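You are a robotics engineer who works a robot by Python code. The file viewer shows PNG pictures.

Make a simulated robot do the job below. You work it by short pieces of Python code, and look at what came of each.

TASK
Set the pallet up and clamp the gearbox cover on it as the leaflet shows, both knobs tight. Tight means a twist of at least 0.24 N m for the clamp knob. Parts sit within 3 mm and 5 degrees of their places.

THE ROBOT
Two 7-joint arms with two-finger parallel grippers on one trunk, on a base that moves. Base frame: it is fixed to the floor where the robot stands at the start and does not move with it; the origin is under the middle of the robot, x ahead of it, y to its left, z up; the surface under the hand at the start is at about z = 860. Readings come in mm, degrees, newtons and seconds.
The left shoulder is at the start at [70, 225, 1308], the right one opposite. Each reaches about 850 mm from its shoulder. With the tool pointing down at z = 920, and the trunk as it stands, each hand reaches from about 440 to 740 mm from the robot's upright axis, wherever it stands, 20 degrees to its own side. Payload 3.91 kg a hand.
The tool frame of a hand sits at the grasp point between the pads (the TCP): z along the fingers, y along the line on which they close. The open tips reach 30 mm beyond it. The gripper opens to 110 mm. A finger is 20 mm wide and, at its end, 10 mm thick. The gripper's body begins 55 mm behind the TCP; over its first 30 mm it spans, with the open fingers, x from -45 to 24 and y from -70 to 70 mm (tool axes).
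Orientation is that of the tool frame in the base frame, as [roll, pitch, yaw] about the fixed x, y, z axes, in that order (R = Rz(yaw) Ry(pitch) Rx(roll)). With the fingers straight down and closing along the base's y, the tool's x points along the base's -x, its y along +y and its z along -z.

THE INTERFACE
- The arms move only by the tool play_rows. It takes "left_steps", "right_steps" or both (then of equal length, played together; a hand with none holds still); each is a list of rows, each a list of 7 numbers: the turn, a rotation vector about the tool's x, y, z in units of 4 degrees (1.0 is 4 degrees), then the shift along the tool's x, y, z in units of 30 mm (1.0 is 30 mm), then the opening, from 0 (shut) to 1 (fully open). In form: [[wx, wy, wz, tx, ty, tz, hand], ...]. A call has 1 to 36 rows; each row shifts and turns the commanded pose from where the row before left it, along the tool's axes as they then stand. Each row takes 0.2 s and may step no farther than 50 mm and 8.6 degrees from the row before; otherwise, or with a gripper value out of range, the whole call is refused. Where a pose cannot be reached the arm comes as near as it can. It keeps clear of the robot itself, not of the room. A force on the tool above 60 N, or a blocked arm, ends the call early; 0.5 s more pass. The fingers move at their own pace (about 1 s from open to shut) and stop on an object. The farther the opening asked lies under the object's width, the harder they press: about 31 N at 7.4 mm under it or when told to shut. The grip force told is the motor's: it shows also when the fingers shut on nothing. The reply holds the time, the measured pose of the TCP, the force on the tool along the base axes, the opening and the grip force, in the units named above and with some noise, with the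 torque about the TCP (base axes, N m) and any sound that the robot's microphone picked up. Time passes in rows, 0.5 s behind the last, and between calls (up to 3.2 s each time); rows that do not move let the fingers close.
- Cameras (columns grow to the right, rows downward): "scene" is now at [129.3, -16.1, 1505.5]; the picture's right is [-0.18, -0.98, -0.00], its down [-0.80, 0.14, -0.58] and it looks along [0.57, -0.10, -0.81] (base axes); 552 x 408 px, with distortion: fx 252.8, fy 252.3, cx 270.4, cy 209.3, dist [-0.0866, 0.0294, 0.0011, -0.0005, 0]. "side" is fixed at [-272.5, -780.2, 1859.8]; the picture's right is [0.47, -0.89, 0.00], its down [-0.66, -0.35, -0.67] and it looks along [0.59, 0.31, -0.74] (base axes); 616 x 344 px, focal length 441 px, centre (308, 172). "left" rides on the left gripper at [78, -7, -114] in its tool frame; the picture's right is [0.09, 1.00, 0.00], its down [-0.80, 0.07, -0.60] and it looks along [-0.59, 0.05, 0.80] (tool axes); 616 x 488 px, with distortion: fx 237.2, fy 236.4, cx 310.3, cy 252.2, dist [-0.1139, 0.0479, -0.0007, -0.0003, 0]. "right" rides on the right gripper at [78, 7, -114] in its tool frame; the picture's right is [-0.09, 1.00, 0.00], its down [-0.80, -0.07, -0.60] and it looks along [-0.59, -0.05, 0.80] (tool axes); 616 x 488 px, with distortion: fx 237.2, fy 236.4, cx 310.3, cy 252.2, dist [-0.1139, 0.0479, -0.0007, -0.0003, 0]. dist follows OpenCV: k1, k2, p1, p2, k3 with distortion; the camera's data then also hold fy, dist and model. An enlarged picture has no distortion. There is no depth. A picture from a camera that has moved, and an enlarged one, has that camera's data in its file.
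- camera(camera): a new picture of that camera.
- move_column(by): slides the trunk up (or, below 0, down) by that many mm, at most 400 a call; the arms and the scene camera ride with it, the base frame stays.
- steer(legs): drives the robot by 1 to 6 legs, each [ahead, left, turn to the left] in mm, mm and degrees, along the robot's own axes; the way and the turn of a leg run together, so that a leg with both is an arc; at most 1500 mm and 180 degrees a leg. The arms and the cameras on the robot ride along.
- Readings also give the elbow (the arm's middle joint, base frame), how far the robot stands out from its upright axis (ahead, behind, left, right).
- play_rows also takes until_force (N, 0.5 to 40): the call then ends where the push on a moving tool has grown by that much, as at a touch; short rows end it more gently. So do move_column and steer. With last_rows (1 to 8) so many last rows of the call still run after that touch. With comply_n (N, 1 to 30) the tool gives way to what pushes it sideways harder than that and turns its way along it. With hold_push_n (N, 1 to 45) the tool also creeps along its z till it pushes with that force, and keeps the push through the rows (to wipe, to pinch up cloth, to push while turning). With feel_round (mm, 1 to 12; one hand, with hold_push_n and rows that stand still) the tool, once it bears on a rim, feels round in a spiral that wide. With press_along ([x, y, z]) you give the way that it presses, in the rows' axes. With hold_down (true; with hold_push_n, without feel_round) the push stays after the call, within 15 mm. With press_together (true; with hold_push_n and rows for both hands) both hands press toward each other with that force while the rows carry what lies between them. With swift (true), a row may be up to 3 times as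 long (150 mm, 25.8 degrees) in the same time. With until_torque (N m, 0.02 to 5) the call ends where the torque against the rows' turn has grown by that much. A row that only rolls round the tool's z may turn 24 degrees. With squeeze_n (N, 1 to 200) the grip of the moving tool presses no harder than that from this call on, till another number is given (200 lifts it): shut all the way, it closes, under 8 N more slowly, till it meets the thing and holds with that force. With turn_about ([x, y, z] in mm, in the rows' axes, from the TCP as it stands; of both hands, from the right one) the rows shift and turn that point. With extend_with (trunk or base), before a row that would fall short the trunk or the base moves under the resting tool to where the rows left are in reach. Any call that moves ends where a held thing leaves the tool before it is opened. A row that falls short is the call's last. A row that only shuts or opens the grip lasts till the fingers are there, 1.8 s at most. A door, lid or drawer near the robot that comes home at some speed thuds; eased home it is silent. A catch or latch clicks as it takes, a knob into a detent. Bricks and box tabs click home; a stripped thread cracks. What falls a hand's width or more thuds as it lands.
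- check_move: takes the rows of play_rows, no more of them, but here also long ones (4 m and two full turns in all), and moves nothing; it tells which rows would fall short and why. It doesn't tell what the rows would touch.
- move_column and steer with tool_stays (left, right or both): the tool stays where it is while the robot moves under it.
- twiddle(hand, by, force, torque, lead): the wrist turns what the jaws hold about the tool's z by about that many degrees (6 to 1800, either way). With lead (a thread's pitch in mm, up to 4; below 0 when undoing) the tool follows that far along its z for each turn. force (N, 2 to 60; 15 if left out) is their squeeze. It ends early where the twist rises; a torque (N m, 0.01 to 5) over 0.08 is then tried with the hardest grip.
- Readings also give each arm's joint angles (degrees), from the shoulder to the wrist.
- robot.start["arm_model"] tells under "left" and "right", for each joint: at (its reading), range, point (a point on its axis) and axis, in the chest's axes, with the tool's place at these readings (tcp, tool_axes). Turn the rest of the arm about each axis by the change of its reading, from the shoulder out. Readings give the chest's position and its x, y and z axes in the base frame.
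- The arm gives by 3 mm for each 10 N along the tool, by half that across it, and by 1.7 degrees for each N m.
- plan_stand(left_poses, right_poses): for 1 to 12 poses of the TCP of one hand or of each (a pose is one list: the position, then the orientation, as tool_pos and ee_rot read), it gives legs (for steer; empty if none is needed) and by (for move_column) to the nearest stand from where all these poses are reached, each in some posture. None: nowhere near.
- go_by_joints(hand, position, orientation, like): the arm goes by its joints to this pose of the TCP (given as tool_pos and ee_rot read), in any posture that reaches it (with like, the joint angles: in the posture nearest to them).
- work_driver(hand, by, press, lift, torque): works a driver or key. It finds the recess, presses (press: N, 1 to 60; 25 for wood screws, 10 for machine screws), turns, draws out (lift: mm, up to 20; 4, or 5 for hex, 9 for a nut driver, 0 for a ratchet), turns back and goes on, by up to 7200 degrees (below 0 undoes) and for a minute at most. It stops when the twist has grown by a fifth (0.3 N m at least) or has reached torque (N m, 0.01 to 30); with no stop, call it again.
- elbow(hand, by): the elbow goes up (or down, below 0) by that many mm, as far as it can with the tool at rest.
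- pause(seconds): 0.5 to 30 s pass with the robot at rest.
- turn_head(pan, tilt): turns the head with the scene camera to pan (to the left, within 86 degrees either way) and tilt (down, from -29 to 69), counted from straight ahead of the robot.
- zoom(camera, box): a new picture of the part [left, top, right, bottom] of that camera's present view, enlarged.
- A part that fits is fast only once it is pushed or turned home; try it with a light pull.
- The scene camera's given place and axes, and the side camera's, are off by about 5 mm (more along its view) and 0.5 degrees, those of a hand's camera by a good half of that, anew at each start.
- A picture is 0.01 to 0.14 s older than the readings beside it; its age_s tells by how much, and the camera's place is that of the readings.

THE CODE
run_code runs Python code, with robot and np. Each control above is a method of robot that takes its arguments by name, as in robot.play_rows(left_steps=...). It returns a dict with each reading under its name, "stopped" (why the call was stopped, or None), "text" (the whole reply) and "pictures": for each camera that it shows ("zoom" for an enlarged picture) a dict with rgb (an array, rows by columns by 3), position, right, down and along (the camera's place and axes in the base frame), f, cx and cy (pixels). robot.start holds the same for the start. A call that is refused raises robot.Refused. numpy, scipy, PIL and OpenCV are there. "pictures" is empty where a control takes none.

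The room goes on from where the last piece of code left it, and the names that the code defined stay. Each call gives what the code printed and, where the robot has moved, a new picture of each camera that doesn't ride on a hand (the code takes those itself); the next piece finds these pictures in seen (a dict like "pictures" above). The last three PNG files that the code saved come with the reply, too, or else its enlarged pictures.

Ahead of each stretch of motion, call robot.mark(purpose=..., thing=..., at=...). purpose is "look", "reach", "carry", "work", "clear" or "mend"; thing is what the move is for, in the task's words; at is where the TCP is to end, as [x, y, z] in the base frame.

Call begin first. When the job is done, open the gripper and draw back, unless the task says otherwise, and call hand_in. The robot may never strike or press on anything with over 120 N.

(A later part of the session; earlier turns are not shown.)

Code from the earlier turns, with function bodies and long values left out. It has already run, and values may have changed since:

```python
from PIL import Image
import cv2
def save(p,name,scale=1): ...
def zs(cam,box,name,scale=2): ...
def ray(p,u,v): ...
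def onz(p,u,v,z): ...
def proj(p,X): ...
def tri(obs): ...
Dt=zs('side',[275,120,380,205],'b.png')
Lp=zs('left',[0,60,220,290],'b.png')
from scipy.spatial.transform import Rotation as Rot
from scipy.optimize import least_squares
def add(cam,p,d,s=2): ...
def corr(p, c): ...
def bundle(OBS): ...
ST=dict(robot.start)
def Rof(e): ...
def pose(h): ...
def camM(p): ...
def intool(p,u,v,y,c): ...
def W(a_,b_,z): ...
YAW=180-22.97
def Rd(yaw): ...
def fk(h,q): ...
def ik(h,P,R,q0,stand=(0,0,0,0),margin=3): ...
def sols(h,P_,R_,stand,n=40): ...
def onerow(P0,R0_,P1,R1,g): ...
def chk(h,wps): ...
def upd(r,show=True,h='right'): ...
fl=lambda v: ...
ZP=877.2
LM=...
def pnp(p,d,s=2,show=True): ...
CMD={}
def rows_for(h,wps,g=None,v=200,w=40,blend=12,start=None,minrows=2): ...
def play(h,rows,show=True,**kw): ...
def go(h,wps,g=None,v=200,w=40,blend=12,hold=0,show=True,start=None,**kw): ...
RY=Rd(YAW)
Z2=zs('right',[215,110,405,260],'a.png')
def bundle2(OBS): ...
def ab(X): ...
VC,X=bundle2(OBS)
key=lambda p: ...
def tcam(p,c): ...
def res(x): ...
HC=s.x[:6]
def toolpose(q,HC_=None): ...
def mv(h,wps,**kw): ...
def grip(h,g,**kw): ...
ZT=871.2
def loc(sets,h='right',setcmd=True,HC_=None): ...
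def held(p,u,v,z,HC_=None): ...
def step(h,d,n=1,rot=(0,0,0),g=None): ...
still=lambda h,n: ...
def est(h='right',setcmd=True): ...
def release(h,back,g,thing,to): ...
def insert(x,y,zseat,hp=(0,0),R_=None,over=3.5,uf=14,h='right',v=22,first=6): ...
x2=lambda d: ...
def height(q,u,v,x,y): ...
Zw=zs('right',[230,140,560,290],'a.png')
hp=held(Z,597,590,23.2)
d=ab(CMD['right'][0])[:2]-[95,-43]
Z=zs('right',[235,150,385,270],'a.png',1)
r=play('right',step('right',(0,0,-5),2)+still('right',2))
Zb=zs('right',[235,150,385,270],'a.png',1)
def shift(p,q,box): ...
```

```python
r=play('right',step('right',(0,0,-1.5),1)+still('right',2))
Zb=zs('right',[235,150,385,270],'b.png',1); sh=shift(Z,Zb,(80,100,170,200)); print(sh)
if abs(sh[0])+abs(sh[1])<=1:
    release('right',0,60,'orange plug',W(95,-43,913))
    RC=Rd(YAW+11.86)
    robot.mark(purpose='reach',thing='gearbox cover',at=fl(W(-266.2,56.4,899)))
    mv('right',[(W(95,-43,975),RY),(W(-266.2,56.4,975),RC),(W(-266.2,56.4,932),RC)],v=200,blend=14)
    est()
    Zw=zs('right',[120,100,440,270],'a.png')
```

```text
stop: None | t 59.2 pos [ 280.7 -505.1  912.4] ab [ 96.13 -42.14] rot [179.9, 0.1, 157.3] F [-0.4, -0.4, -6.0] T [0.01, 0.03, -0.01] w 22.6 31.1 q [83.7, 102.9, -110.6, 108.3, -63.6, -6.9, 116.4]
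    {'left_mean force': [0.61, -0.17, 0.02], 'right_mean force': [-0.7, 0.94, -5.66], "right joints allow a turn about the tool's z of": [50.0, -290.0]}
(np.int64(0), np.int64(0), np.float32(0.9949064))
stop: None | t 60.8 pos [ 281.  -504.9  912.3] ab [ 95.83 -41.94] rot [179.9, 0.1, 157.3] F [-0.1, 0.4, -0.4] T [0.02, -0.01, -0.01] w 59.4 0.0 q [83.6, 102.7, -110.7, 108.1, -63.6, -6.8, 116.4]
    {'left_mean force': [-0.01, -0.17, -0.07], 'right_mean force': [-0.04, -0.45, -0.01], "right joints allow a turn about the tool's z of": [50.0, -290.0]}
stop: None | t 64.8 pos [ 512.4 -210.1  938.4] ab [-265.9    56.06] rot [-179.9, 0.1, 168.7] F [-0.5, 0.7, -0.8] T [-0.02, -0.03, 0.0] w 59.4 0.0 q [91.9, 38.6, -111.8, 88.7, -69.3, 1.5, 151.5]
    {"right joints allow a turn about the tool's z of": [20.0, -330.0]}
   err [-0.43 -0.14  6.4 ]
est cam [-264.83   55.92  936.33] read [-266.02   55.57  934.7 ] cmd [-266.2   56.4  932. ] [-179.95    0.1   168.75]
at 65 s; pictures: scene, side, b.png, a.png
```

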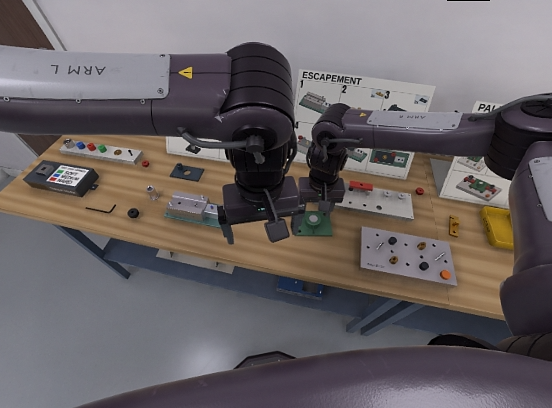

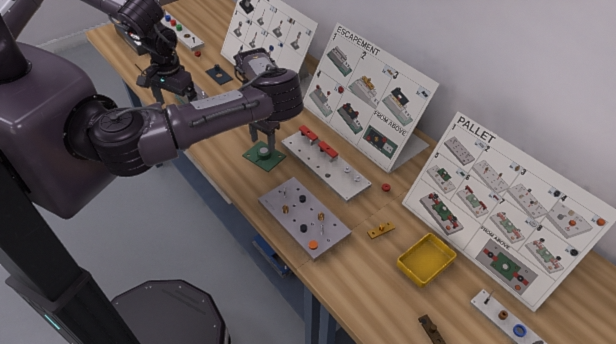

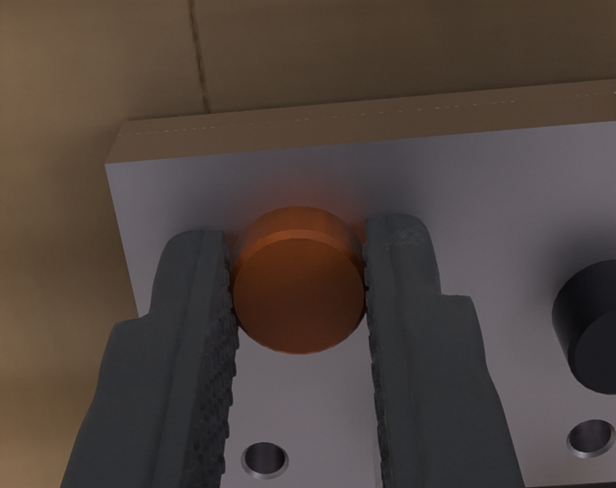

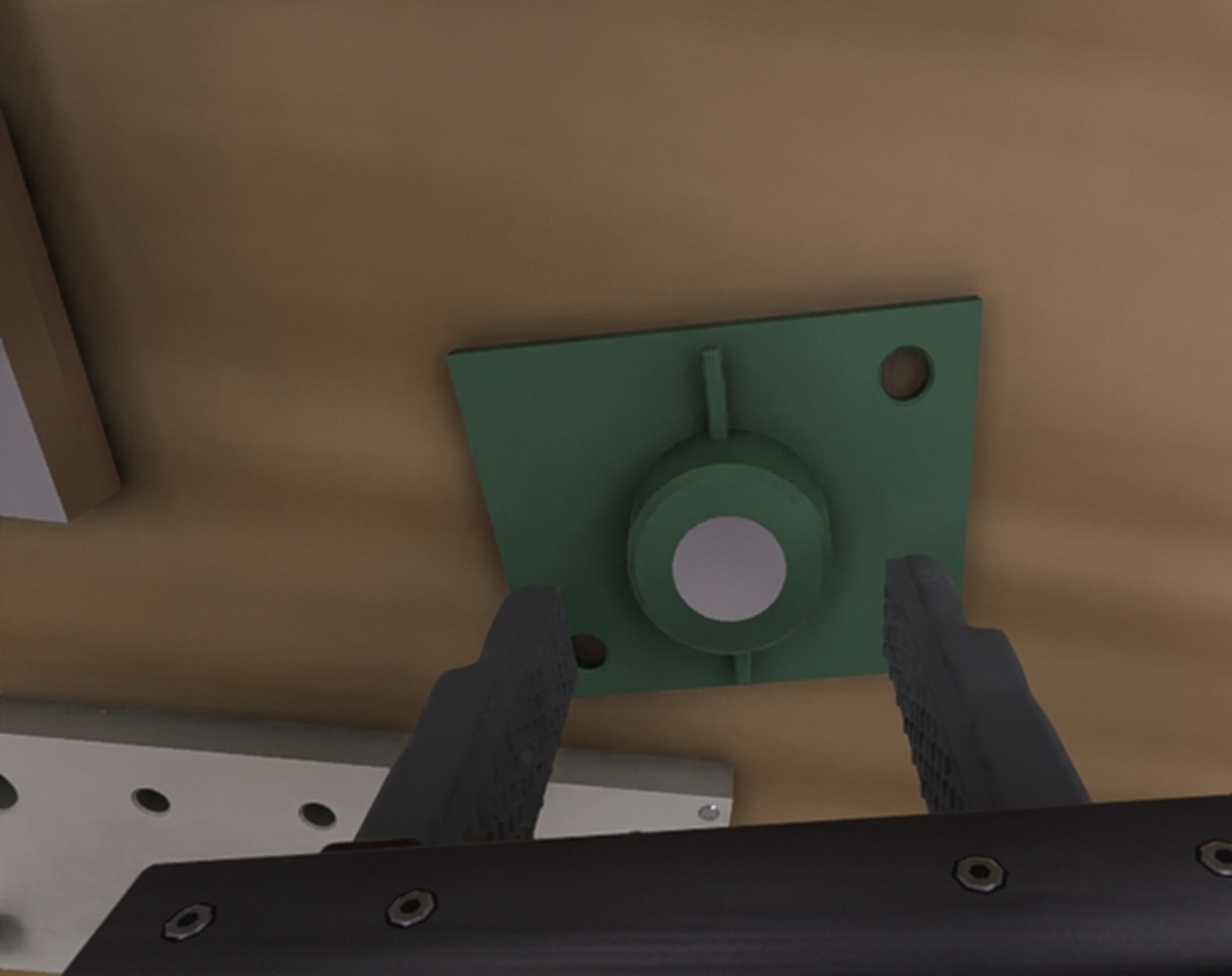

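```python
c=loc([(Zw,dict(c1=(67,521),t4=(152,801),t3=(318,815),tnl=(708,813),ch1=(907,374),cov=(729,570)))])
q=corr(Zw,c); e1=ab(onz(q,448/2,355/2,861.3)); e2=ab(onz(q,983/2,299/2,861.3)); print(e1,e2,np.degrees(np.arctan2(*(e1-e2)[1::-1])))
mv('right',[(W(-266.1,56.4,896),RC)],v=70)
grip('right',0)
Zg=zs('right',[180,110,440,270],'b.png',1)
est(setcmd=False)
robot.mark(purpose='carry',thing='gearbox cover',at=fl(W(0,0,932)))
mv('right',[(W(-266.1,56.4,985),RC),(W(0,0,987),RY),(W(0,0,952),RY)],v=160,blend=12)
est()
Zw=zs('right',[140,100,480,280],'a.png')
```

```text
corr [-0.12 -0.03 -0.07  2.23  0.29  0.71] {'c1': [0.6, 0.2], 't4': [-0.5, -0.1], 't3': [-0.3, 0.1], 'tnl': [0.4, -0.2], 'ch1': [0.1, -0.1], 'cov': [-0.3, 0.1]}
tcp [-265.45   56.41  935.61] tip [-265.42   56.57  905.61] [-179.88    0.29  168.58]
[-203.86   26.12  861.3 ] [-311.      3.28  861.3 ] 12.031038074376555
stop: None | t 66.1 pos [ 512.  -210.5  899. ] ab [-265.38   55.85] rot [-179.9, 0.0, 169.2] F [-0.7, 0.4, -1.0] T [-0.01, 0.0, 0.0] w 59.4 0.0 q [87.2, 36.8, -112.7, 84.9, -65.4, -0.5, 149.5]
    {"right joints allow a turn about the tool's z of": [30.0, -330.0]}
   err [-0.79 -0.45  3.  ]
stop: None | t 67.4 pos [ 512.4 -210.8  899.4] ab [-265.26   56.33] rot [179.9, -0.1, 169.2] F [0.9, 0.3, 0.6] T [-0.16, -0.03, 0.04] w 44.7 30.8 q [87.1, 36.9, -112.6, 84.8, -65.4, -0.2, 149.1]
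    {'left_mean force': [0.17, 0.29, -0.09], 'right_mean force': [-0.05, 0.0, 0.24], "right joints allow a turn about the tool's z of": [30.0, -330.0]}
est cam [-265.96   55.06  897.01] read [-265.38   55.85  895.7 ] cmd [-266.1   56.4  896. ] [179.9   -0.01 169.03]
stop: None | t 71.2 pos [ 357.8 -433.   953.5] ab [-0.34  0.71] rot [179.9, 0.1, 157.4] F [0.1, -0.6, -2.2] T [-0.05, 0.0, -0.03] w 44.7 30.9 q [95.6, 88.5, -112.8, 110.3, -73.5, -6.0, 133.6]
    {"right joints allow a turn about the tool's z of": [30.0, -300.0]}
   err [0.79 0.04 1.5 ]
est cam [  0.43   1.27 951.15] read [ -0.46   0.22 949.8 ] cmd [  0.   0. 952.] [179.96   0.06 157.15]
at 71 s; pictures: scene, side, b.png, a.png
```

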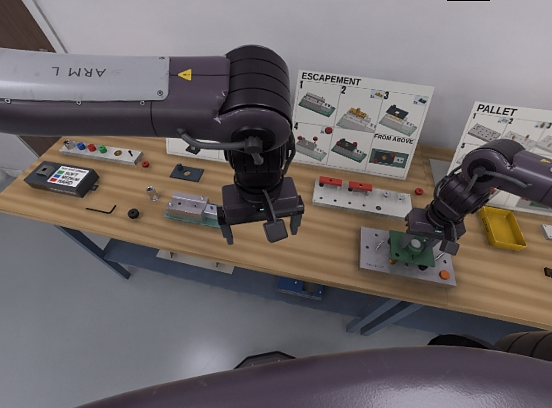

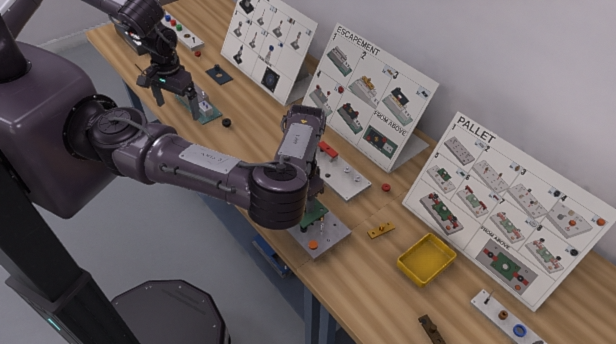

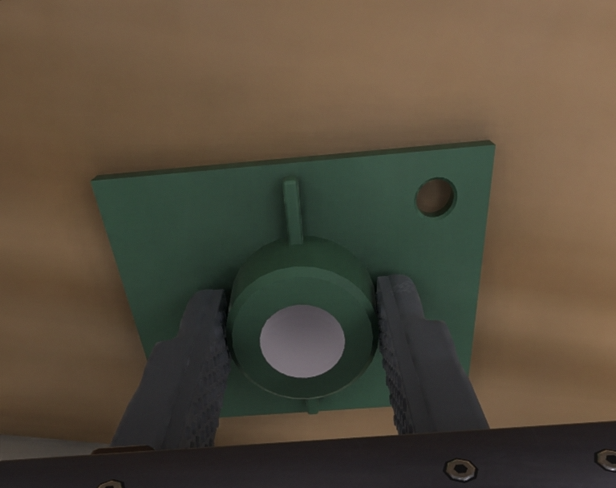

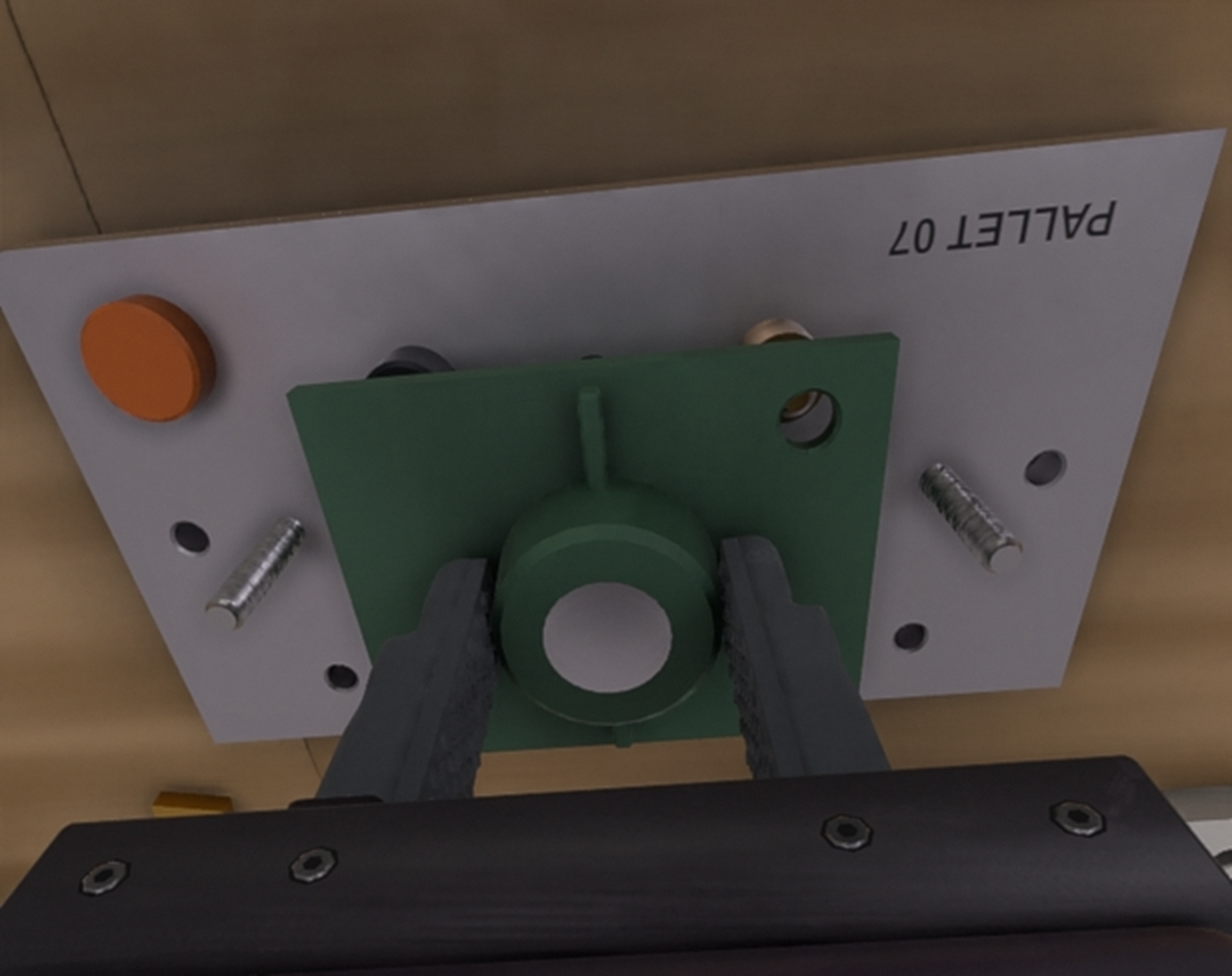

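```python
c=loc([(Zw,dict(c4=(1226,130),c1=(1060,686),c2=(216,743),L=(189,538),B=(1045,469),A=(910,637),K=(341,678)))])
zt=34.7
e1,e2,hl=held(Zw,288,394,zt),held(Zw,899,340,zt),held(Zw,810,418.5,zt); bo=held(Zw,607,639,zt-23.1)
print(e1,e2,hl,bo,np.linalg.norm(e1-e2))
th=np.arctan2(-(e2-e1)[0],(e2-e1)[1]); Rz=Rot.from_rotvec([0,0,th]).as_matrix(); cen=hl-Rz@[30,40,0]; print(np.degrees(th),cen,(e1+e2)/2)
q=corr(Zw,c); print(height(q,1005/2,559/2,-80,0),height(q,221/2,617/2,80,0))
if np.abs(cen[:2]).max()<2 and abs(np.degrees(th))<1.5:
    r=insert(0,0,ZP+16+zt,hp=cen[:2],R_=RY@Rz.T,first=5,over=3.5)
    Z=zs('right',[140,100,480,280],'a.png',1)
    zs('scene',[375,225,455,285],'b.png',2)
```

```text
corr [-0.08  0.14 -0.06  2.03 -0.1  -0.02] {'c4': [-0.1, -0.5], 'c1': [-0.3, -0.1], 'c2': [-0.8, -0.0], 'L': [0.5, 0.1], 'B': [-0.0, 0.4], 'A': [0.2, 0.3], 'K': [0.2, -0.0]}
tcp [ -0.37   1.07 950.73] tip [ -0.47   1.1  920.73] [179.82   0.07 157.3 ]
[ 42.52 -54.28  34.7 ] [42.08 54.9  34.7 ] [29.93 40.19 34.7 ] [-0.03  0.02 11.6 ] 109.1836172926456
0.2292531428943547 [ 0.09  0.07 34.7 ] [42.3   0.31 34.7 ]
[-79.78   0.21  43.84] [80.09 -0.1  44.04]
stop: stopped in row 8 (right hand): the force on the tool changed by as much as was asked; the commanded pose now lies on the row's line, as far along as the tool got | t 73.4 pos [ 358.  -433.8  935.9] ab [0.31 1.21] rot [-180.0, 0.0, 157.4] F [-0.7, -0.6, 1.9] T [0.0, 0.06, -0.01] w 44.7 31.5 q [92.8, 87.3, -113.8, 108.9, -69.9, -6.8, 133.1]
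    {"right joints allow a turn about the tool's z of": [40.0, -300.0], 'stopped in row 8 (right hand)': "the force on the tool changed by as much as was asked; the commanded pose now lies on the row's line, as far along as the tool got"}
   err [ 0.93 -0.66 11.5 ]
above seat 4.299999999999841
at 73 s; pictures: scene, side, a.png, b.png
```

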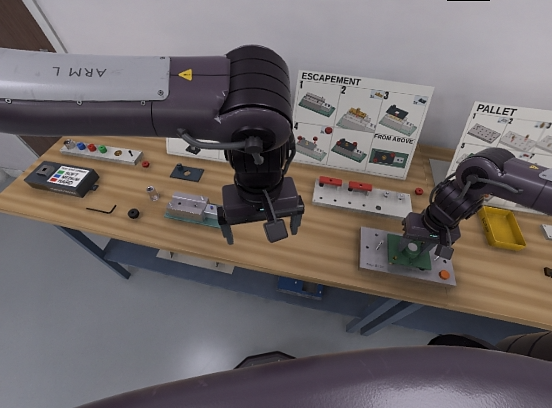

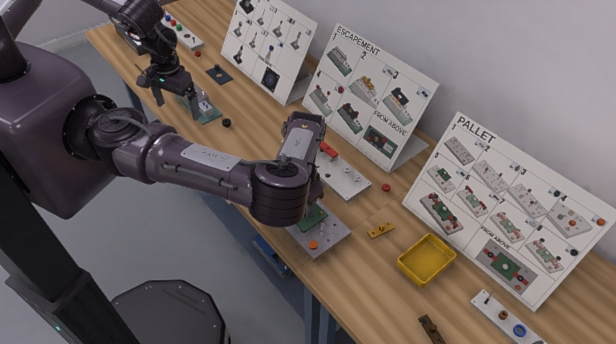

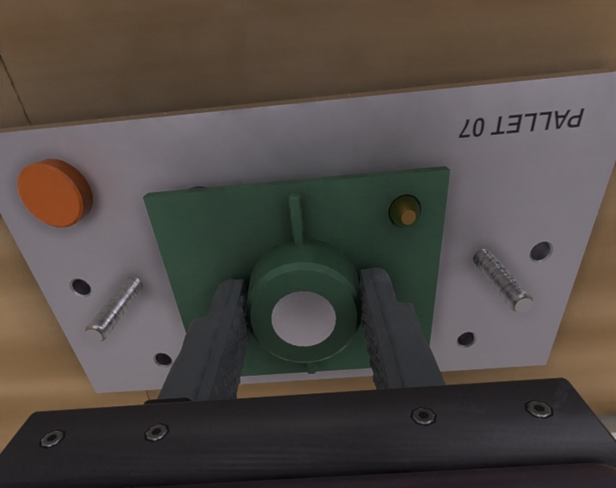

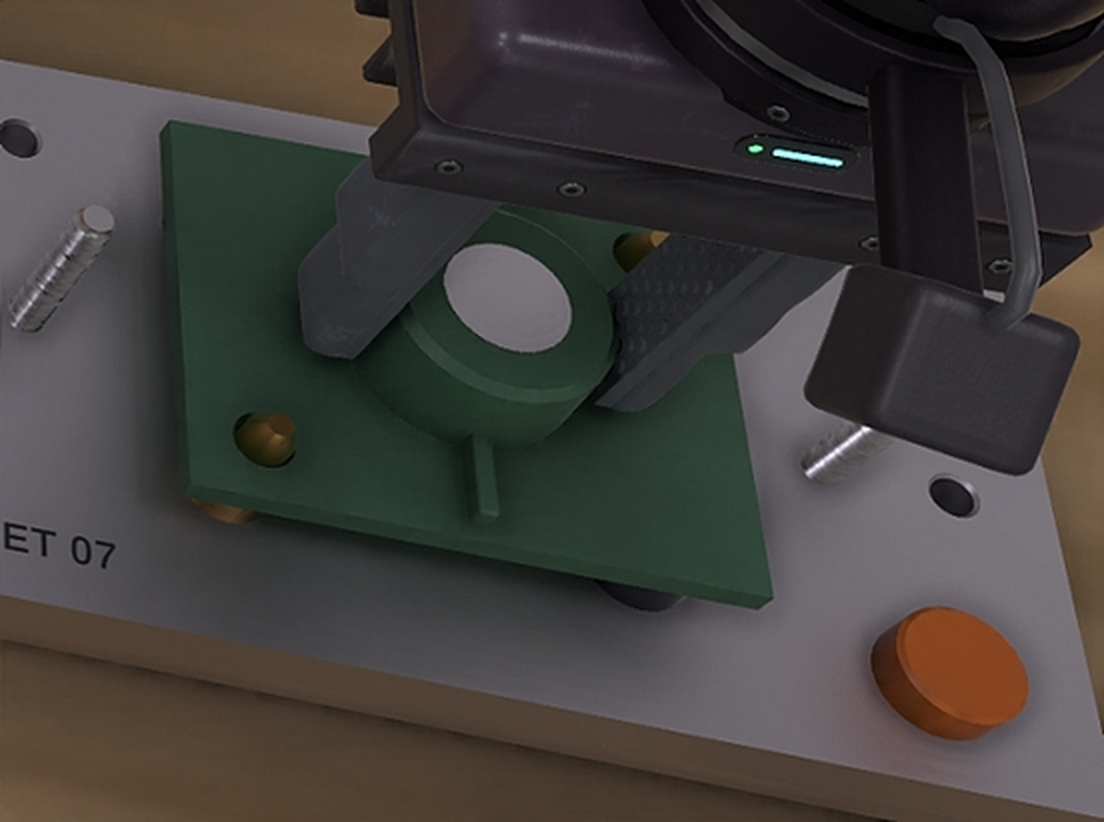

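```python
Lq=robot.camera(camera='left')['pictures']['left']; u,v=proj(Lq,W(-40,-10,890)); print(u,v)
Zl=zs('left',[max(0,int(u-50)),int(v-40),int(u+50),int(v+40)],'a.png',2)
Zr=zs('right',[330,140,400,200],'b.png',1)
zs('scene',[383,247,407,267],'c.png',1)
ql=corr(Lp,VC[key(Lp)]); print(height(ql,692/2,566/2,-125,65))
qd=corr(Dt,VC[key(Dt)]); print(height(qd,318/2,162/2,-250,150),height(qd,464/2,289/2,-160,150))
```

```text
43.63136718023566 122.36009530628226
[-125.5    65.37  -20.01]
[-250.13  149.82    6.24] [-159.92  150.1     6.85]
at 73 s; pictures: a.png, b.png, c.png
```

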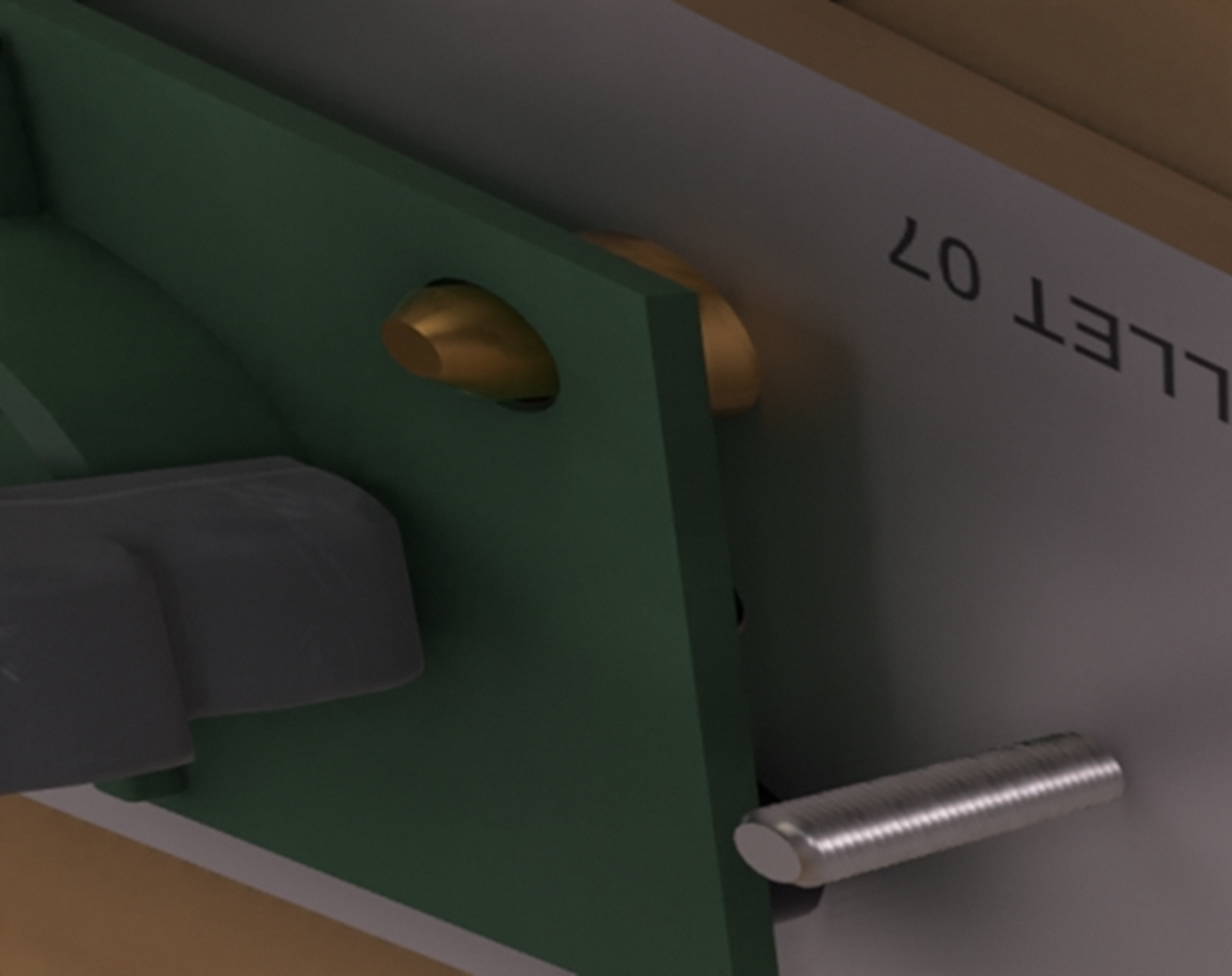

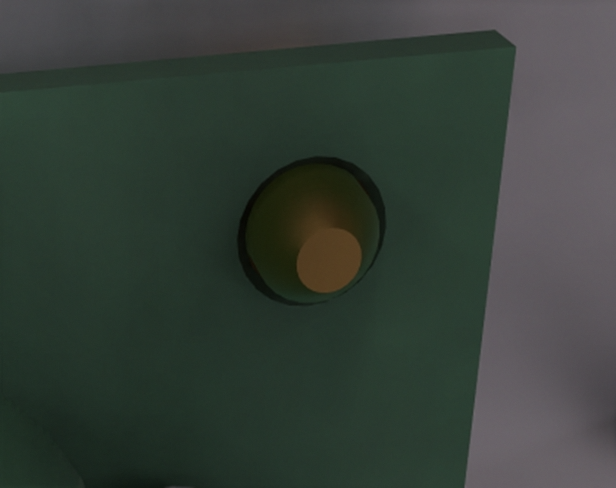

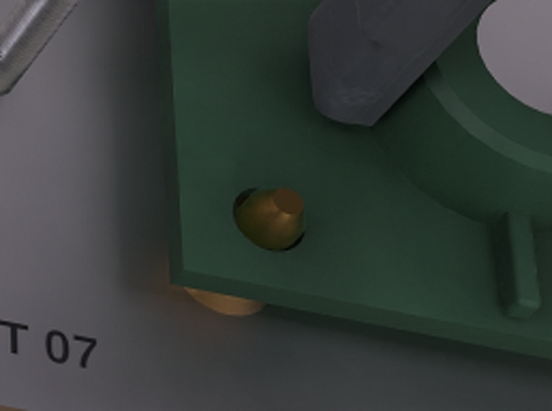

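```python
def fitc(p,d):
    so=least_squares(lambda c:np.r_[(proj(corr(p,c),np.array([LM[k] for k in d]))-np.array(list(d.values()))/2).ravel()/.4,c/[.25,.25,.25,3,3,3]],np.zeros(6)); print(so.fun[:-6]*.4); return corr(p,so.x)
LM['s1']=W(-80,0,ZP+44); LM['s2']=W(80,0,ZP+44)
ql=fitc(Zl,dict(pE=(411,347),s1=(768,852)))
print('corner top',height(ql,646/2,294/2,-55,-42.3),'bottom',height(ql,697/2,294/2,-55,-42.3))
im=np.array(Image.fromarray(Zl['rgb']).resize((1232,976),Image.LANCZOS)).astype(float); im=(255*(im/255)**.6).astype(np.uint8)
def circ(im,q,x,y,z,r,col,s=2):
    pts=proj(q,np.array([W(x+r*np.cos(t),y+r*np.sin(t),z) for t in np.linspace(0,6.283,50)]))*s
    cv2.polylines(im,[np.round(pts).astype(np.int32)],True,col,1,cv2.LINE_AA)
for z in (0,12): circ(im,ql,-40,-30,ZP+z,9,(255,0,0)); circ(im,ql,-40,30,ZP+z,10,(255,255,0))
Image.fromarray(im[150:976,300:1200]).save('a.png')
q2=corr(Z2,VC[key(Z2)]); im=np.array(Image.fromarray(Z2['rgb']).resize((1232,976),Image.LANCZOS))
for z in (0,12,14): circ(im,q2,-160,150,ZT+z,9,(255,0,0)); circ(im,q2,-115,150,ZT+z,9,(255,0,0));circ(im,q2,-205,150,ZT+z,10,(255,255,0))
Image.fromarray(im[420:780,100:1100]).save('b.png')
```

```text
[ 0.01 -0.01 -0.01  0.  ]
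corner top [-54.86 -42.52  19.41] bottom [-55.02 -42.26  13.79]
at 73 s; pictures: a.png, b.png
```

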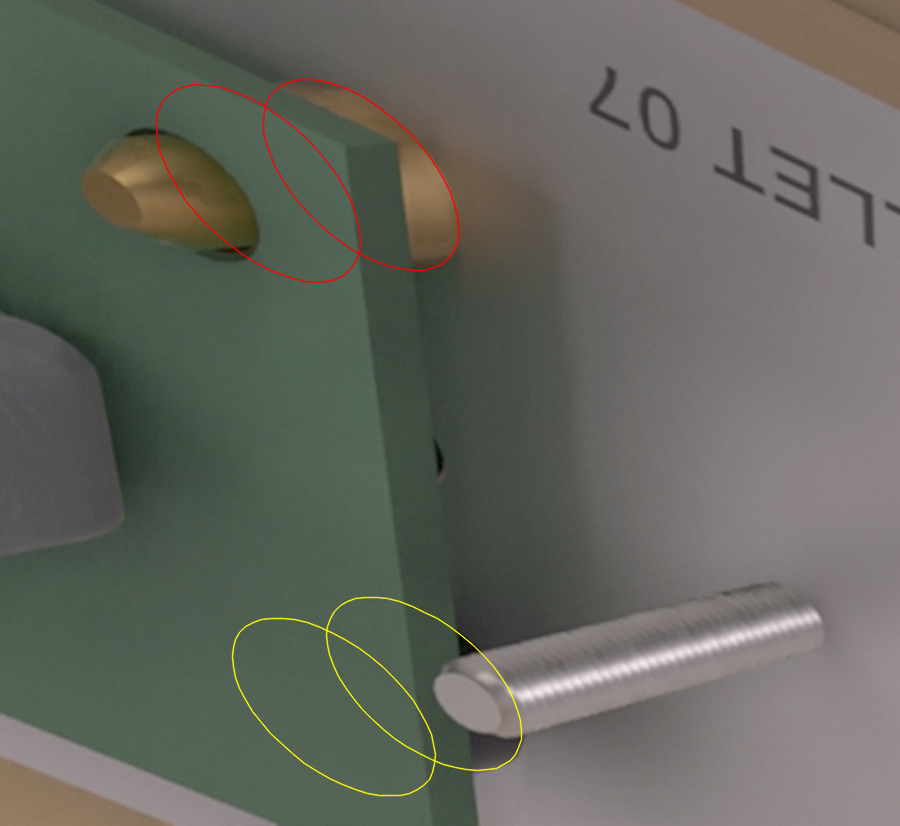

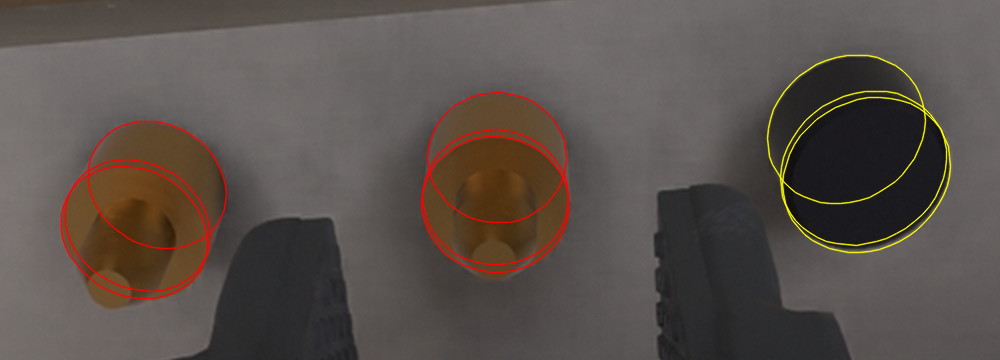

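```python
release('right',0.5,58,'gearbox cover',W(0,0,936))
R90=Rd(YAW+90)
robot.mark(purpose='reach',thing='clamp',at=fl(W(-236,205,922)))
wp=[(W(0,0,975),RY),(W(-236,205,975),Rd(YAW+80)),(W(-236,205,948),R90)]
rows=rows_for('right',wp,v=180,w=41,blend=10,start=CMD['right'])
for r_ in rows[4:]: r_[6]=40/110
print(robot.check_move(right_steps=rows)['text'])
```

```text
stop: None | t 74.8 pos [ 357.7 -434.4  936.4] ab [0.98 1.16] rot [-180.0, 0.0, 157.4] F [-0.3, 0.3, -0.3] T [0.02, -0.01, -0.01] w 57.4 0.0 q [92.8, 87.5, -113.8, 109.0, -69.9, -6.8, 133.0]
    {"right joints allow a turn about the tool's z of": [40.0, -300.0]}
every row is in reach
at 75 s; pictures: scene, side
```

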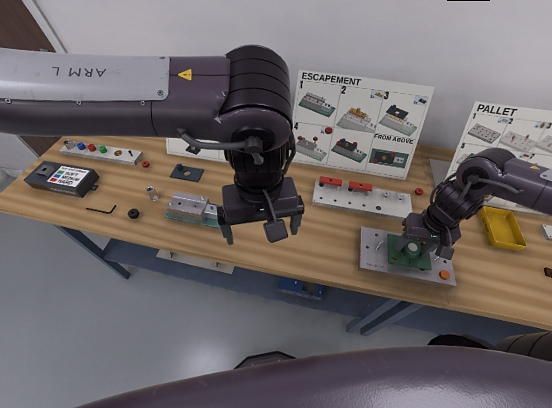

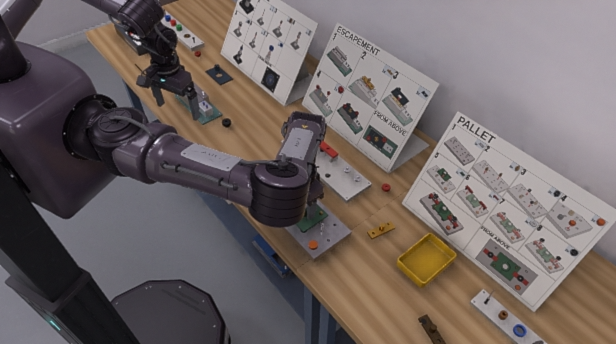

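```python
play('right',rows); CMD['right']=wp[-1]
est()
Zw=zs('right',[200,60,480,280],'a.png')
```

```text
stop: None | t 78.8 pos [ 636.9 -296.7  950.9] ab [-234.76  204.48] rot [-179.9, 0.2, -113.1] F [0.2, 0.3, 0.2] T [0.0, 0.0, -0.02] w 39.4 0.0 q [92.2, 23.0, -122.5, 44.4, -67.7, 23.4, 48.6]
    {"right joints allow a turn about the tool's z of": [150.0, -230.0]}
est cam [-236.82  204.64  947.64] read [-234.88  204.    947.2 ] cmd [-236.  205.  948.] [-179.93    0.11 -113.06]
at 79 s; pictures: scene, side, a.png
```

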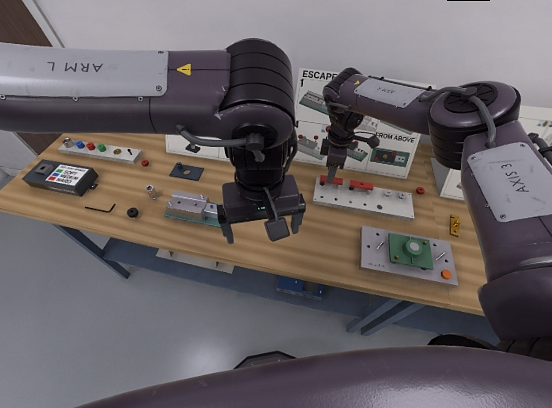

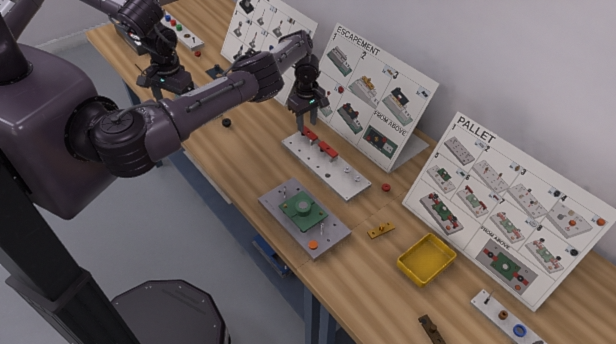

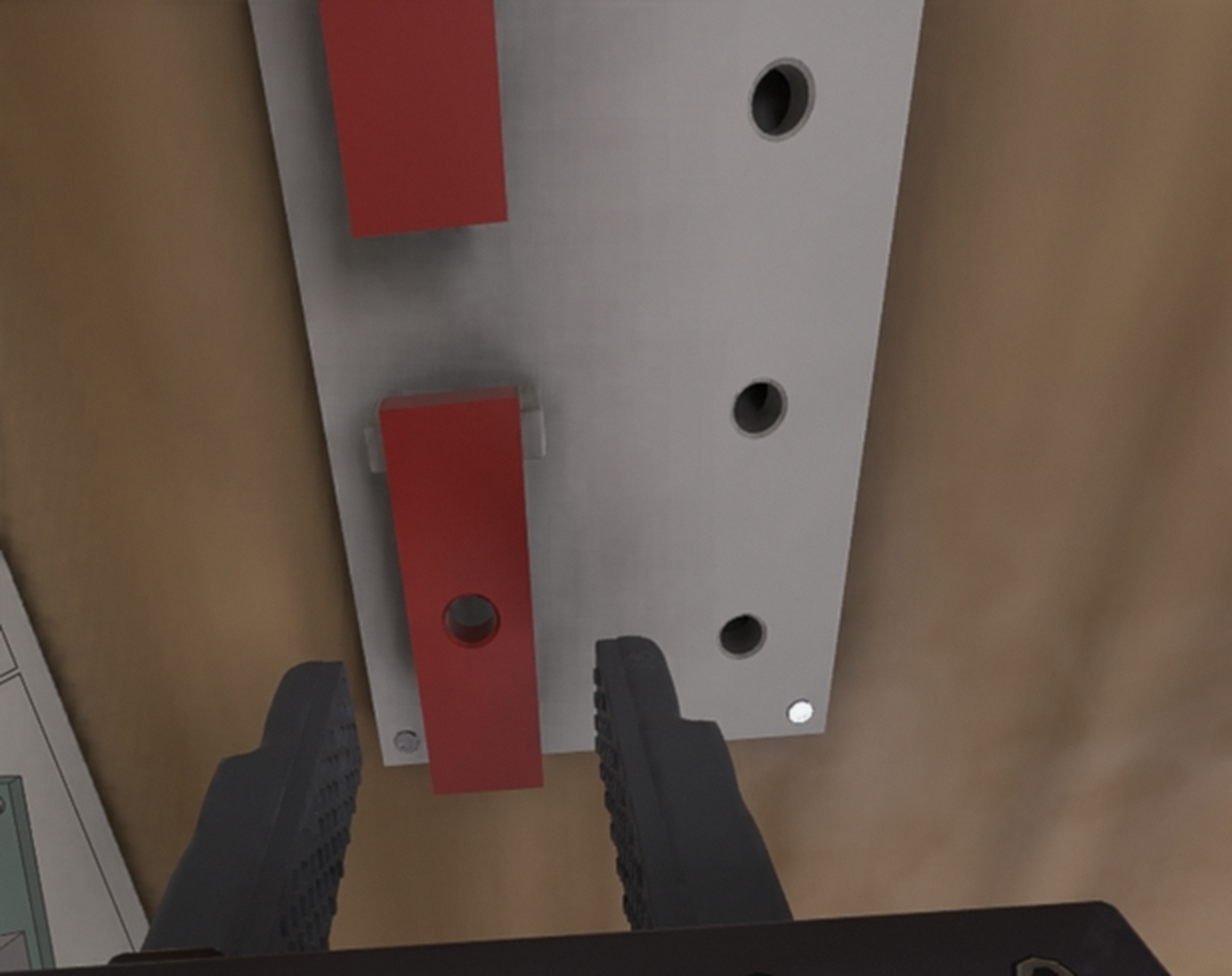

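```python
LM['tfl']=W(-269,224,ZT+.2); LM['cl1']=W(-229,205,ZT+30); LM['cl2']=W(-134,205,ZT+30)
c=loc([(Zw,dict(t3=(781,99),t2=(759,408),t1=(742,636),tnl=(800,711),tfl=(407,742),cl1=(471,621)))])
q=corr(Zw,c); print([ab(onz(q,u/2,v/2,ZT+30)) for u,v in [(380,411),(520,399),(543,787),(434,795),(471,621)]])
mv('right',[(W(-236,205,ZT+47),R90)],v=60)
grip('right',0)
est(setcmd=False)
robot.mark(purpose='carry',thing='clamp',at=fl(W(-87,0,928)))
mv('right',[(W(-236,205,965),R90),(W(-87,0,978),R90),(W(-87,0,956),R90)],v=160,blend=9)
est()
Zw=zs('right',[170,70,450,285],'a.png')
```

```text
corr [ 0.11  0.07 -0.04  1.02  0.34  0.32] {'t3': [-0.0, 0.1], 't2': [-0.1, -0.3], 't1': [0.1, -0.1], 'tnl': [0.2, 0.2], 'tfl': [-0.2, -0.4], 'cl1': [0.1, 0.3]}
tcp [-236.68  205.02  946.95] tip [-236.68  205.06  916.95] [-179.93   -0.   -113.1 ]
[array([-193.22,  215.72,  901.2 ]), array([-193.43,  193.94,  901.2 ]), array([-264.71,  194.22,  901.2 ]), array([-264.69,  215.91,  901.2 ]), array([-228.87,  205.01,  901.2 ])]
stop: None | t 79.9 pos [ 636.8 -295.2  921.8] ab [-236.1   203.81] rot [-180.0, 0.2, -113.1] F [-0.6, -0.4, -1.0] T [-0.01, 0.01, -0.01] w 39.4 0.0 q [88.5, 21.2, -122.9, 40.7, -65.2, 23.6, 48.2]
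    {"right joints allow a turn about the tool's z of": [150.0, -230.0]}
   err [-1.06  0.56  3.6 ]
stop: None | t 80.9 pos [ 636.5 -295.6  921.5] ab [-235.62  203.69] rot [-180.0, 0.2, -113.1] F [0.6, -0.3, -0.4] T [-0.01, -0.02, -0.02] w 21.5 30.8 q [88.5, 21.3, -122.9, 40.7, -65.2, 23.6, 48.1]
    {'left_mean force': [0.14, 0.21, 0.23], 'right_mean force': [0.19, -0.13, -0.06], "right joints allow a turn about the tool's z of": [150.0, -230.0]}
est cam [-235.33  203.92  920.12] read [-235.74  203.2   917.8 ] cmd [-236.   205.   918.2] [-179.99    0.11 -113.01]
stop: None | t 84.5 pos [ 391.5 -352.3  959.7] ab [-87.8    0.24] rot [-180.0, 0.2, -113.1] F [-0.4, 1.1, -1.1] T [-0.02, -0.02, 0.01] w 21.5 31.1 q [104.9, 74.6, -122.0, 114.0, -72.0, -3.6, 60.8]
    {"right joints allow a turn about the tool's z of": [110.0, -230.0]}
   err [0.53 0.64 3.7 ]
est cam [-86.95   0.98 957.25] read [-87.92  -0.24 956.  ] cmd [-87.  -0. 956.] [ 179.99    0.12 -113.03]
at 84 s; pictures: scene, side, a.png
```

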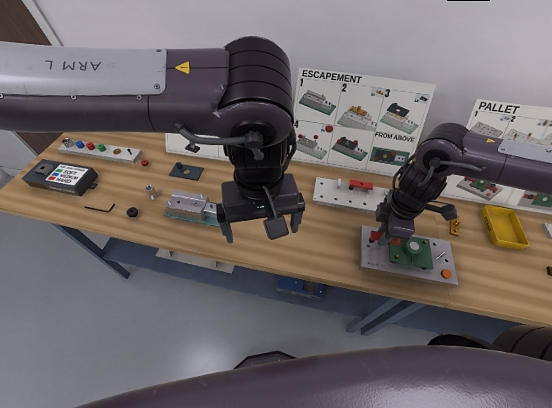

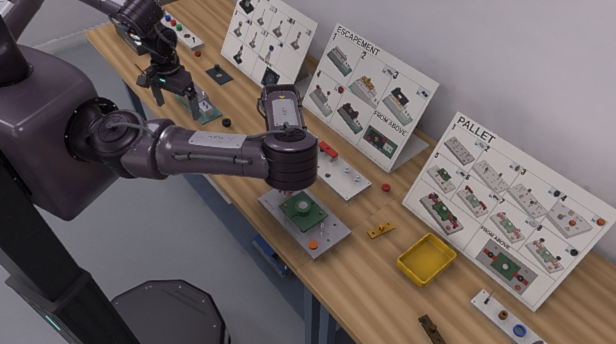

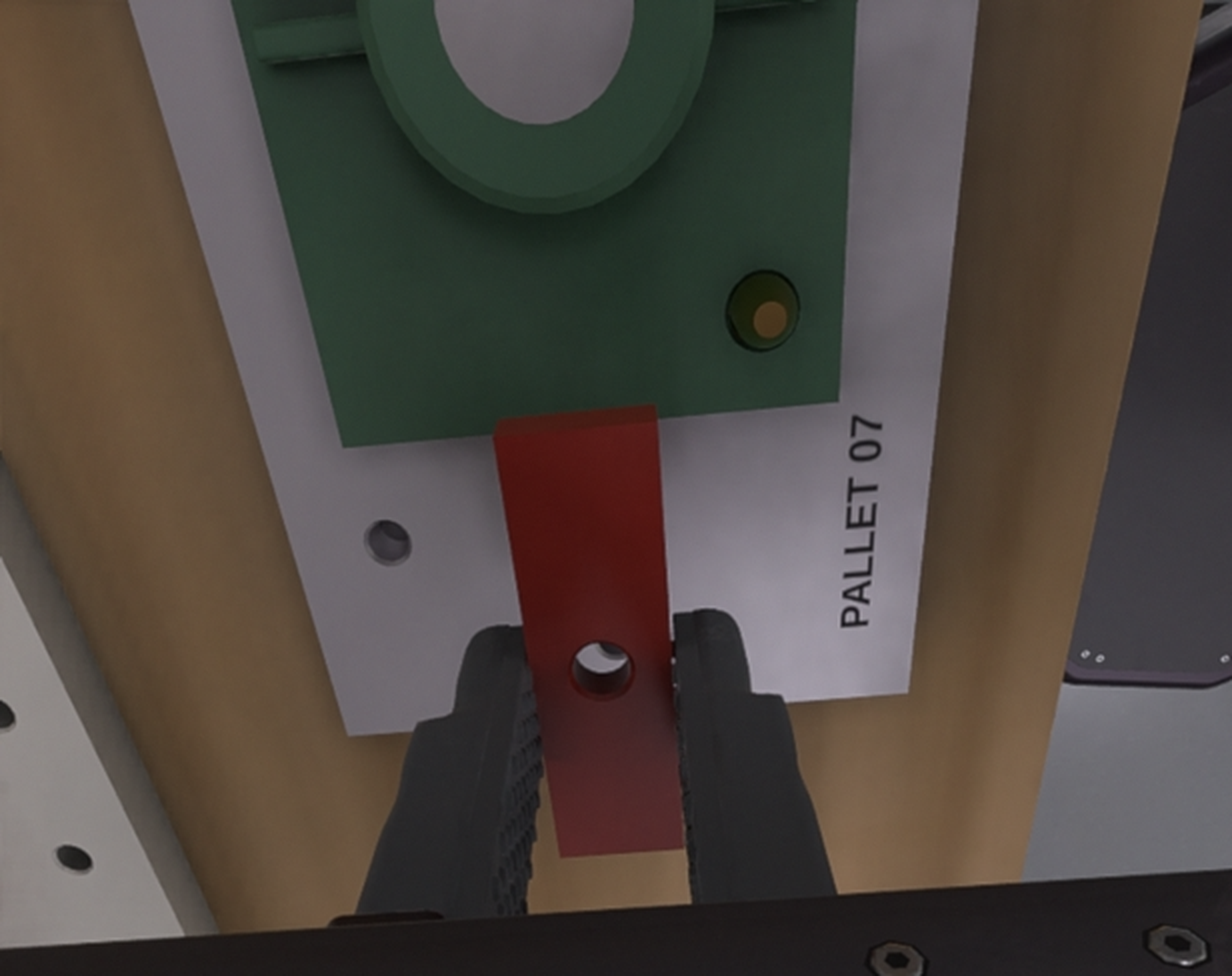

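```python
c=loc([(Zw,dict(A=(388,542),c1=(348,736),c4=(909,692),pE=(770,320),t3=(73,858)))])
def clampfit(p,pts):
    Xm=np.array([(36,-11,0),(36,11,0),(-36,11,0),(-36,-11,0),(0,0,0)],float); ok=[i for i,v in enumerate(pts) if v is not None]
    uv=np.array([pts[i] for i in ok])/2
    so=least_squares(lambda x:np.r_[(proj(tcam(p,HC),Rot.from_rotvec(np.radians(x[:3])).apply(Xm[ok])+x[3:])-uv).ravel()/.4,x[:3]/[.3,1,.5],(x[5]-17.3)/.7],[0,0,0,7,0,17])
    print('clamp in tool',so.x,so.fun); return so.x
x=clampfit(Zw,[(495,436),(657,421),(682,849),(560,857),(602,670)])
hp=held(Zw,602,670,x[5]); print(hp)
r=insert(-80,0,ZP+30+x[5],hp=(x[3]/2+hp[0]/2,0),R_=R90,first=4,over=3.5,v=25)
Z=zs('right',[200,110,420,280],'a.png',1)
Lq=robot.camera(camera='left')['pictures']['left']; u,v=proj(Lq,W(-80,0,895))
Zl=zs('left',[max(0,int(u-55)),int(v-44),int(u+55),int(v+44)],'b.png',1)
```

```text
corr [-0.21 -0.12 -0.08  3.07 -0.42  0.69] {'A': [-0.1, 0.4], 'c1': [0.0, -0.5], 'c4': [-0.8, 0.2], 'pE': [0.3, -0.3], 't3': [0.1, 0.2]}
tcp [-87.2   -0.19 956.26] tip [-87.37  -0.16 926.26] [-179.93    0.32 -113.06]
clamp in tool [-0.03 -0.7   0.03  6.18 -0.08 18.62] [-0.93 -0.1   1.13  0.18  1.52 -0.28 -1.07  0.13 -0.65  0.24 -0.08 -0.7   0.07  1.88]
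[ 6.21  0.   18.62]
stop: None | t 86.7 pos [ 390.9 -353.7  928.4] ab [-86.27   0.24] rot [-179.9, -0.1, -112.5] F [-0.3, -1.7, 3.9] T [0.09, 0.01, -0.02] w 21.5 31.0 q [100.1, 72.7, -123.3, 111.3, -66.7, -5.9, 59.1]
    {"right joints allow a turn about the tool's z of": [110.0, -230.0]}
   err [ 0.25 -0.02  6.08]
above seat -1.1173191161318528
at 87 s; pictures: scene, side, a.png, b.png
```

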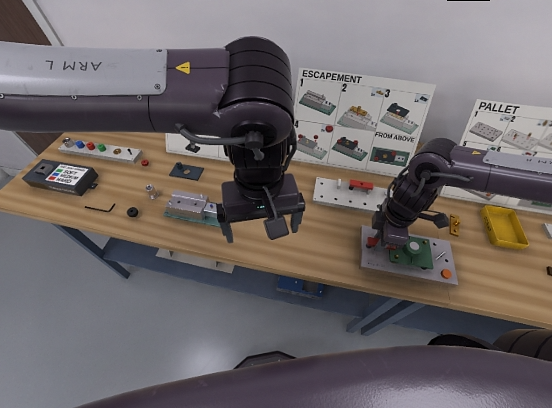

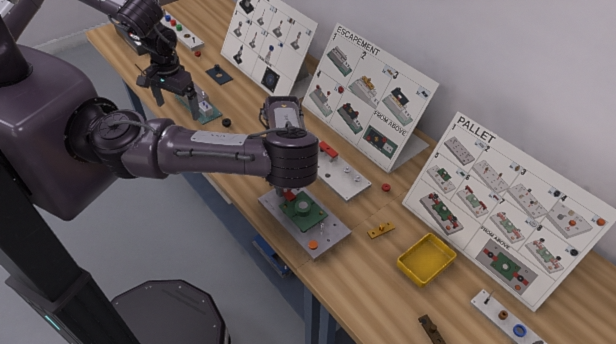

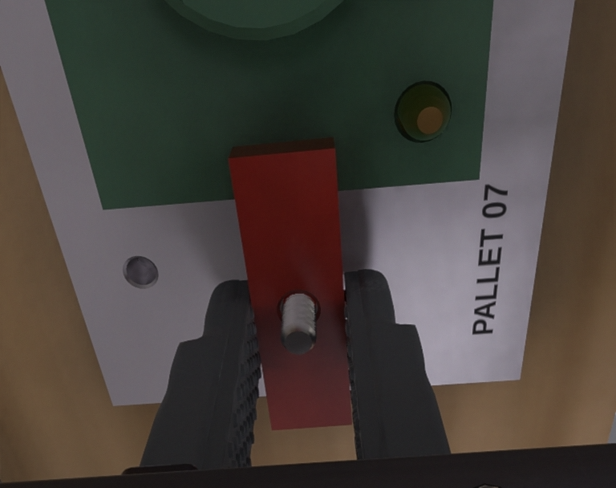

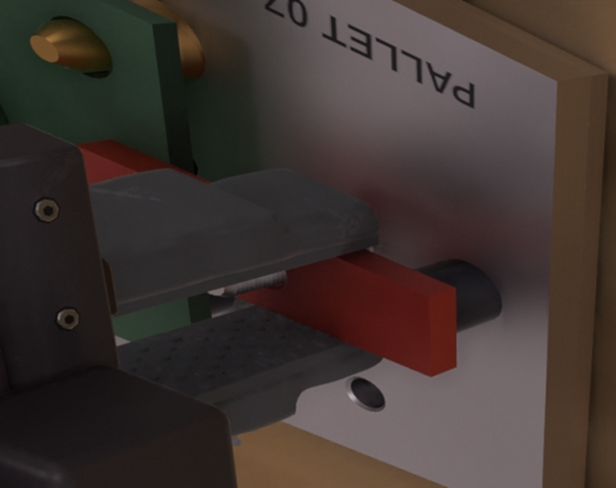

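```python
release('right',1.5,40,'clamp',W(-86,0,928))
robot.mark(purpose='reach',thing='second clamp',at=fl(W(-141,205,922)))
mv('right',[(W(-86,0,975),R90),(W(-141,205,968),R90),(W(-141,205,945),R90)],v=170,blend=9)
est()
Zw=zs('right',[200,60,480,280],'a.png')
print(ST['chest position'])
```

```text
stop: None | t 87.7 pos [ 390.6 -353.9  928.1] ab [-85.97   0.04] rot [180.0, -0.1, -112.5] F [-0.1, -0.3, -0.3] T [0.02, 0.01, -0.01] w 39.5 0.1 q [100.0, 72.7, -123.3, 111.3, -66.8, -5.8, 59.1]
    {"right joints allow a turn about the tool's z of": [110.0, -230.0]}
stop: None | t 90.2 pos [ 601.6 -382.   947.5] ab [-142.45  205.27] rot [180.0, -0.1, -112.5] F [1.3, 0.0, 0.1] T [0.04, 0.02, -0.02] w 39.5 0.0 q [92.2, 36.4, -120.1, 51.5, -67.7, 18.7, 40.8]
    {"right joints allow a turn about the tool's z of": [150.0, -230.0]}
   err [0.82 1.23 2.5 ]
est cam [-142.12  206.3   944.65] read [-142.57  204.79  943.8 ] cmd [-141.  205.  945.] [ 179.99   -0.01 -112.73]
[4.2, -2.2, 1308.9]
at 90 s; pictures: scene, side, a.png
```

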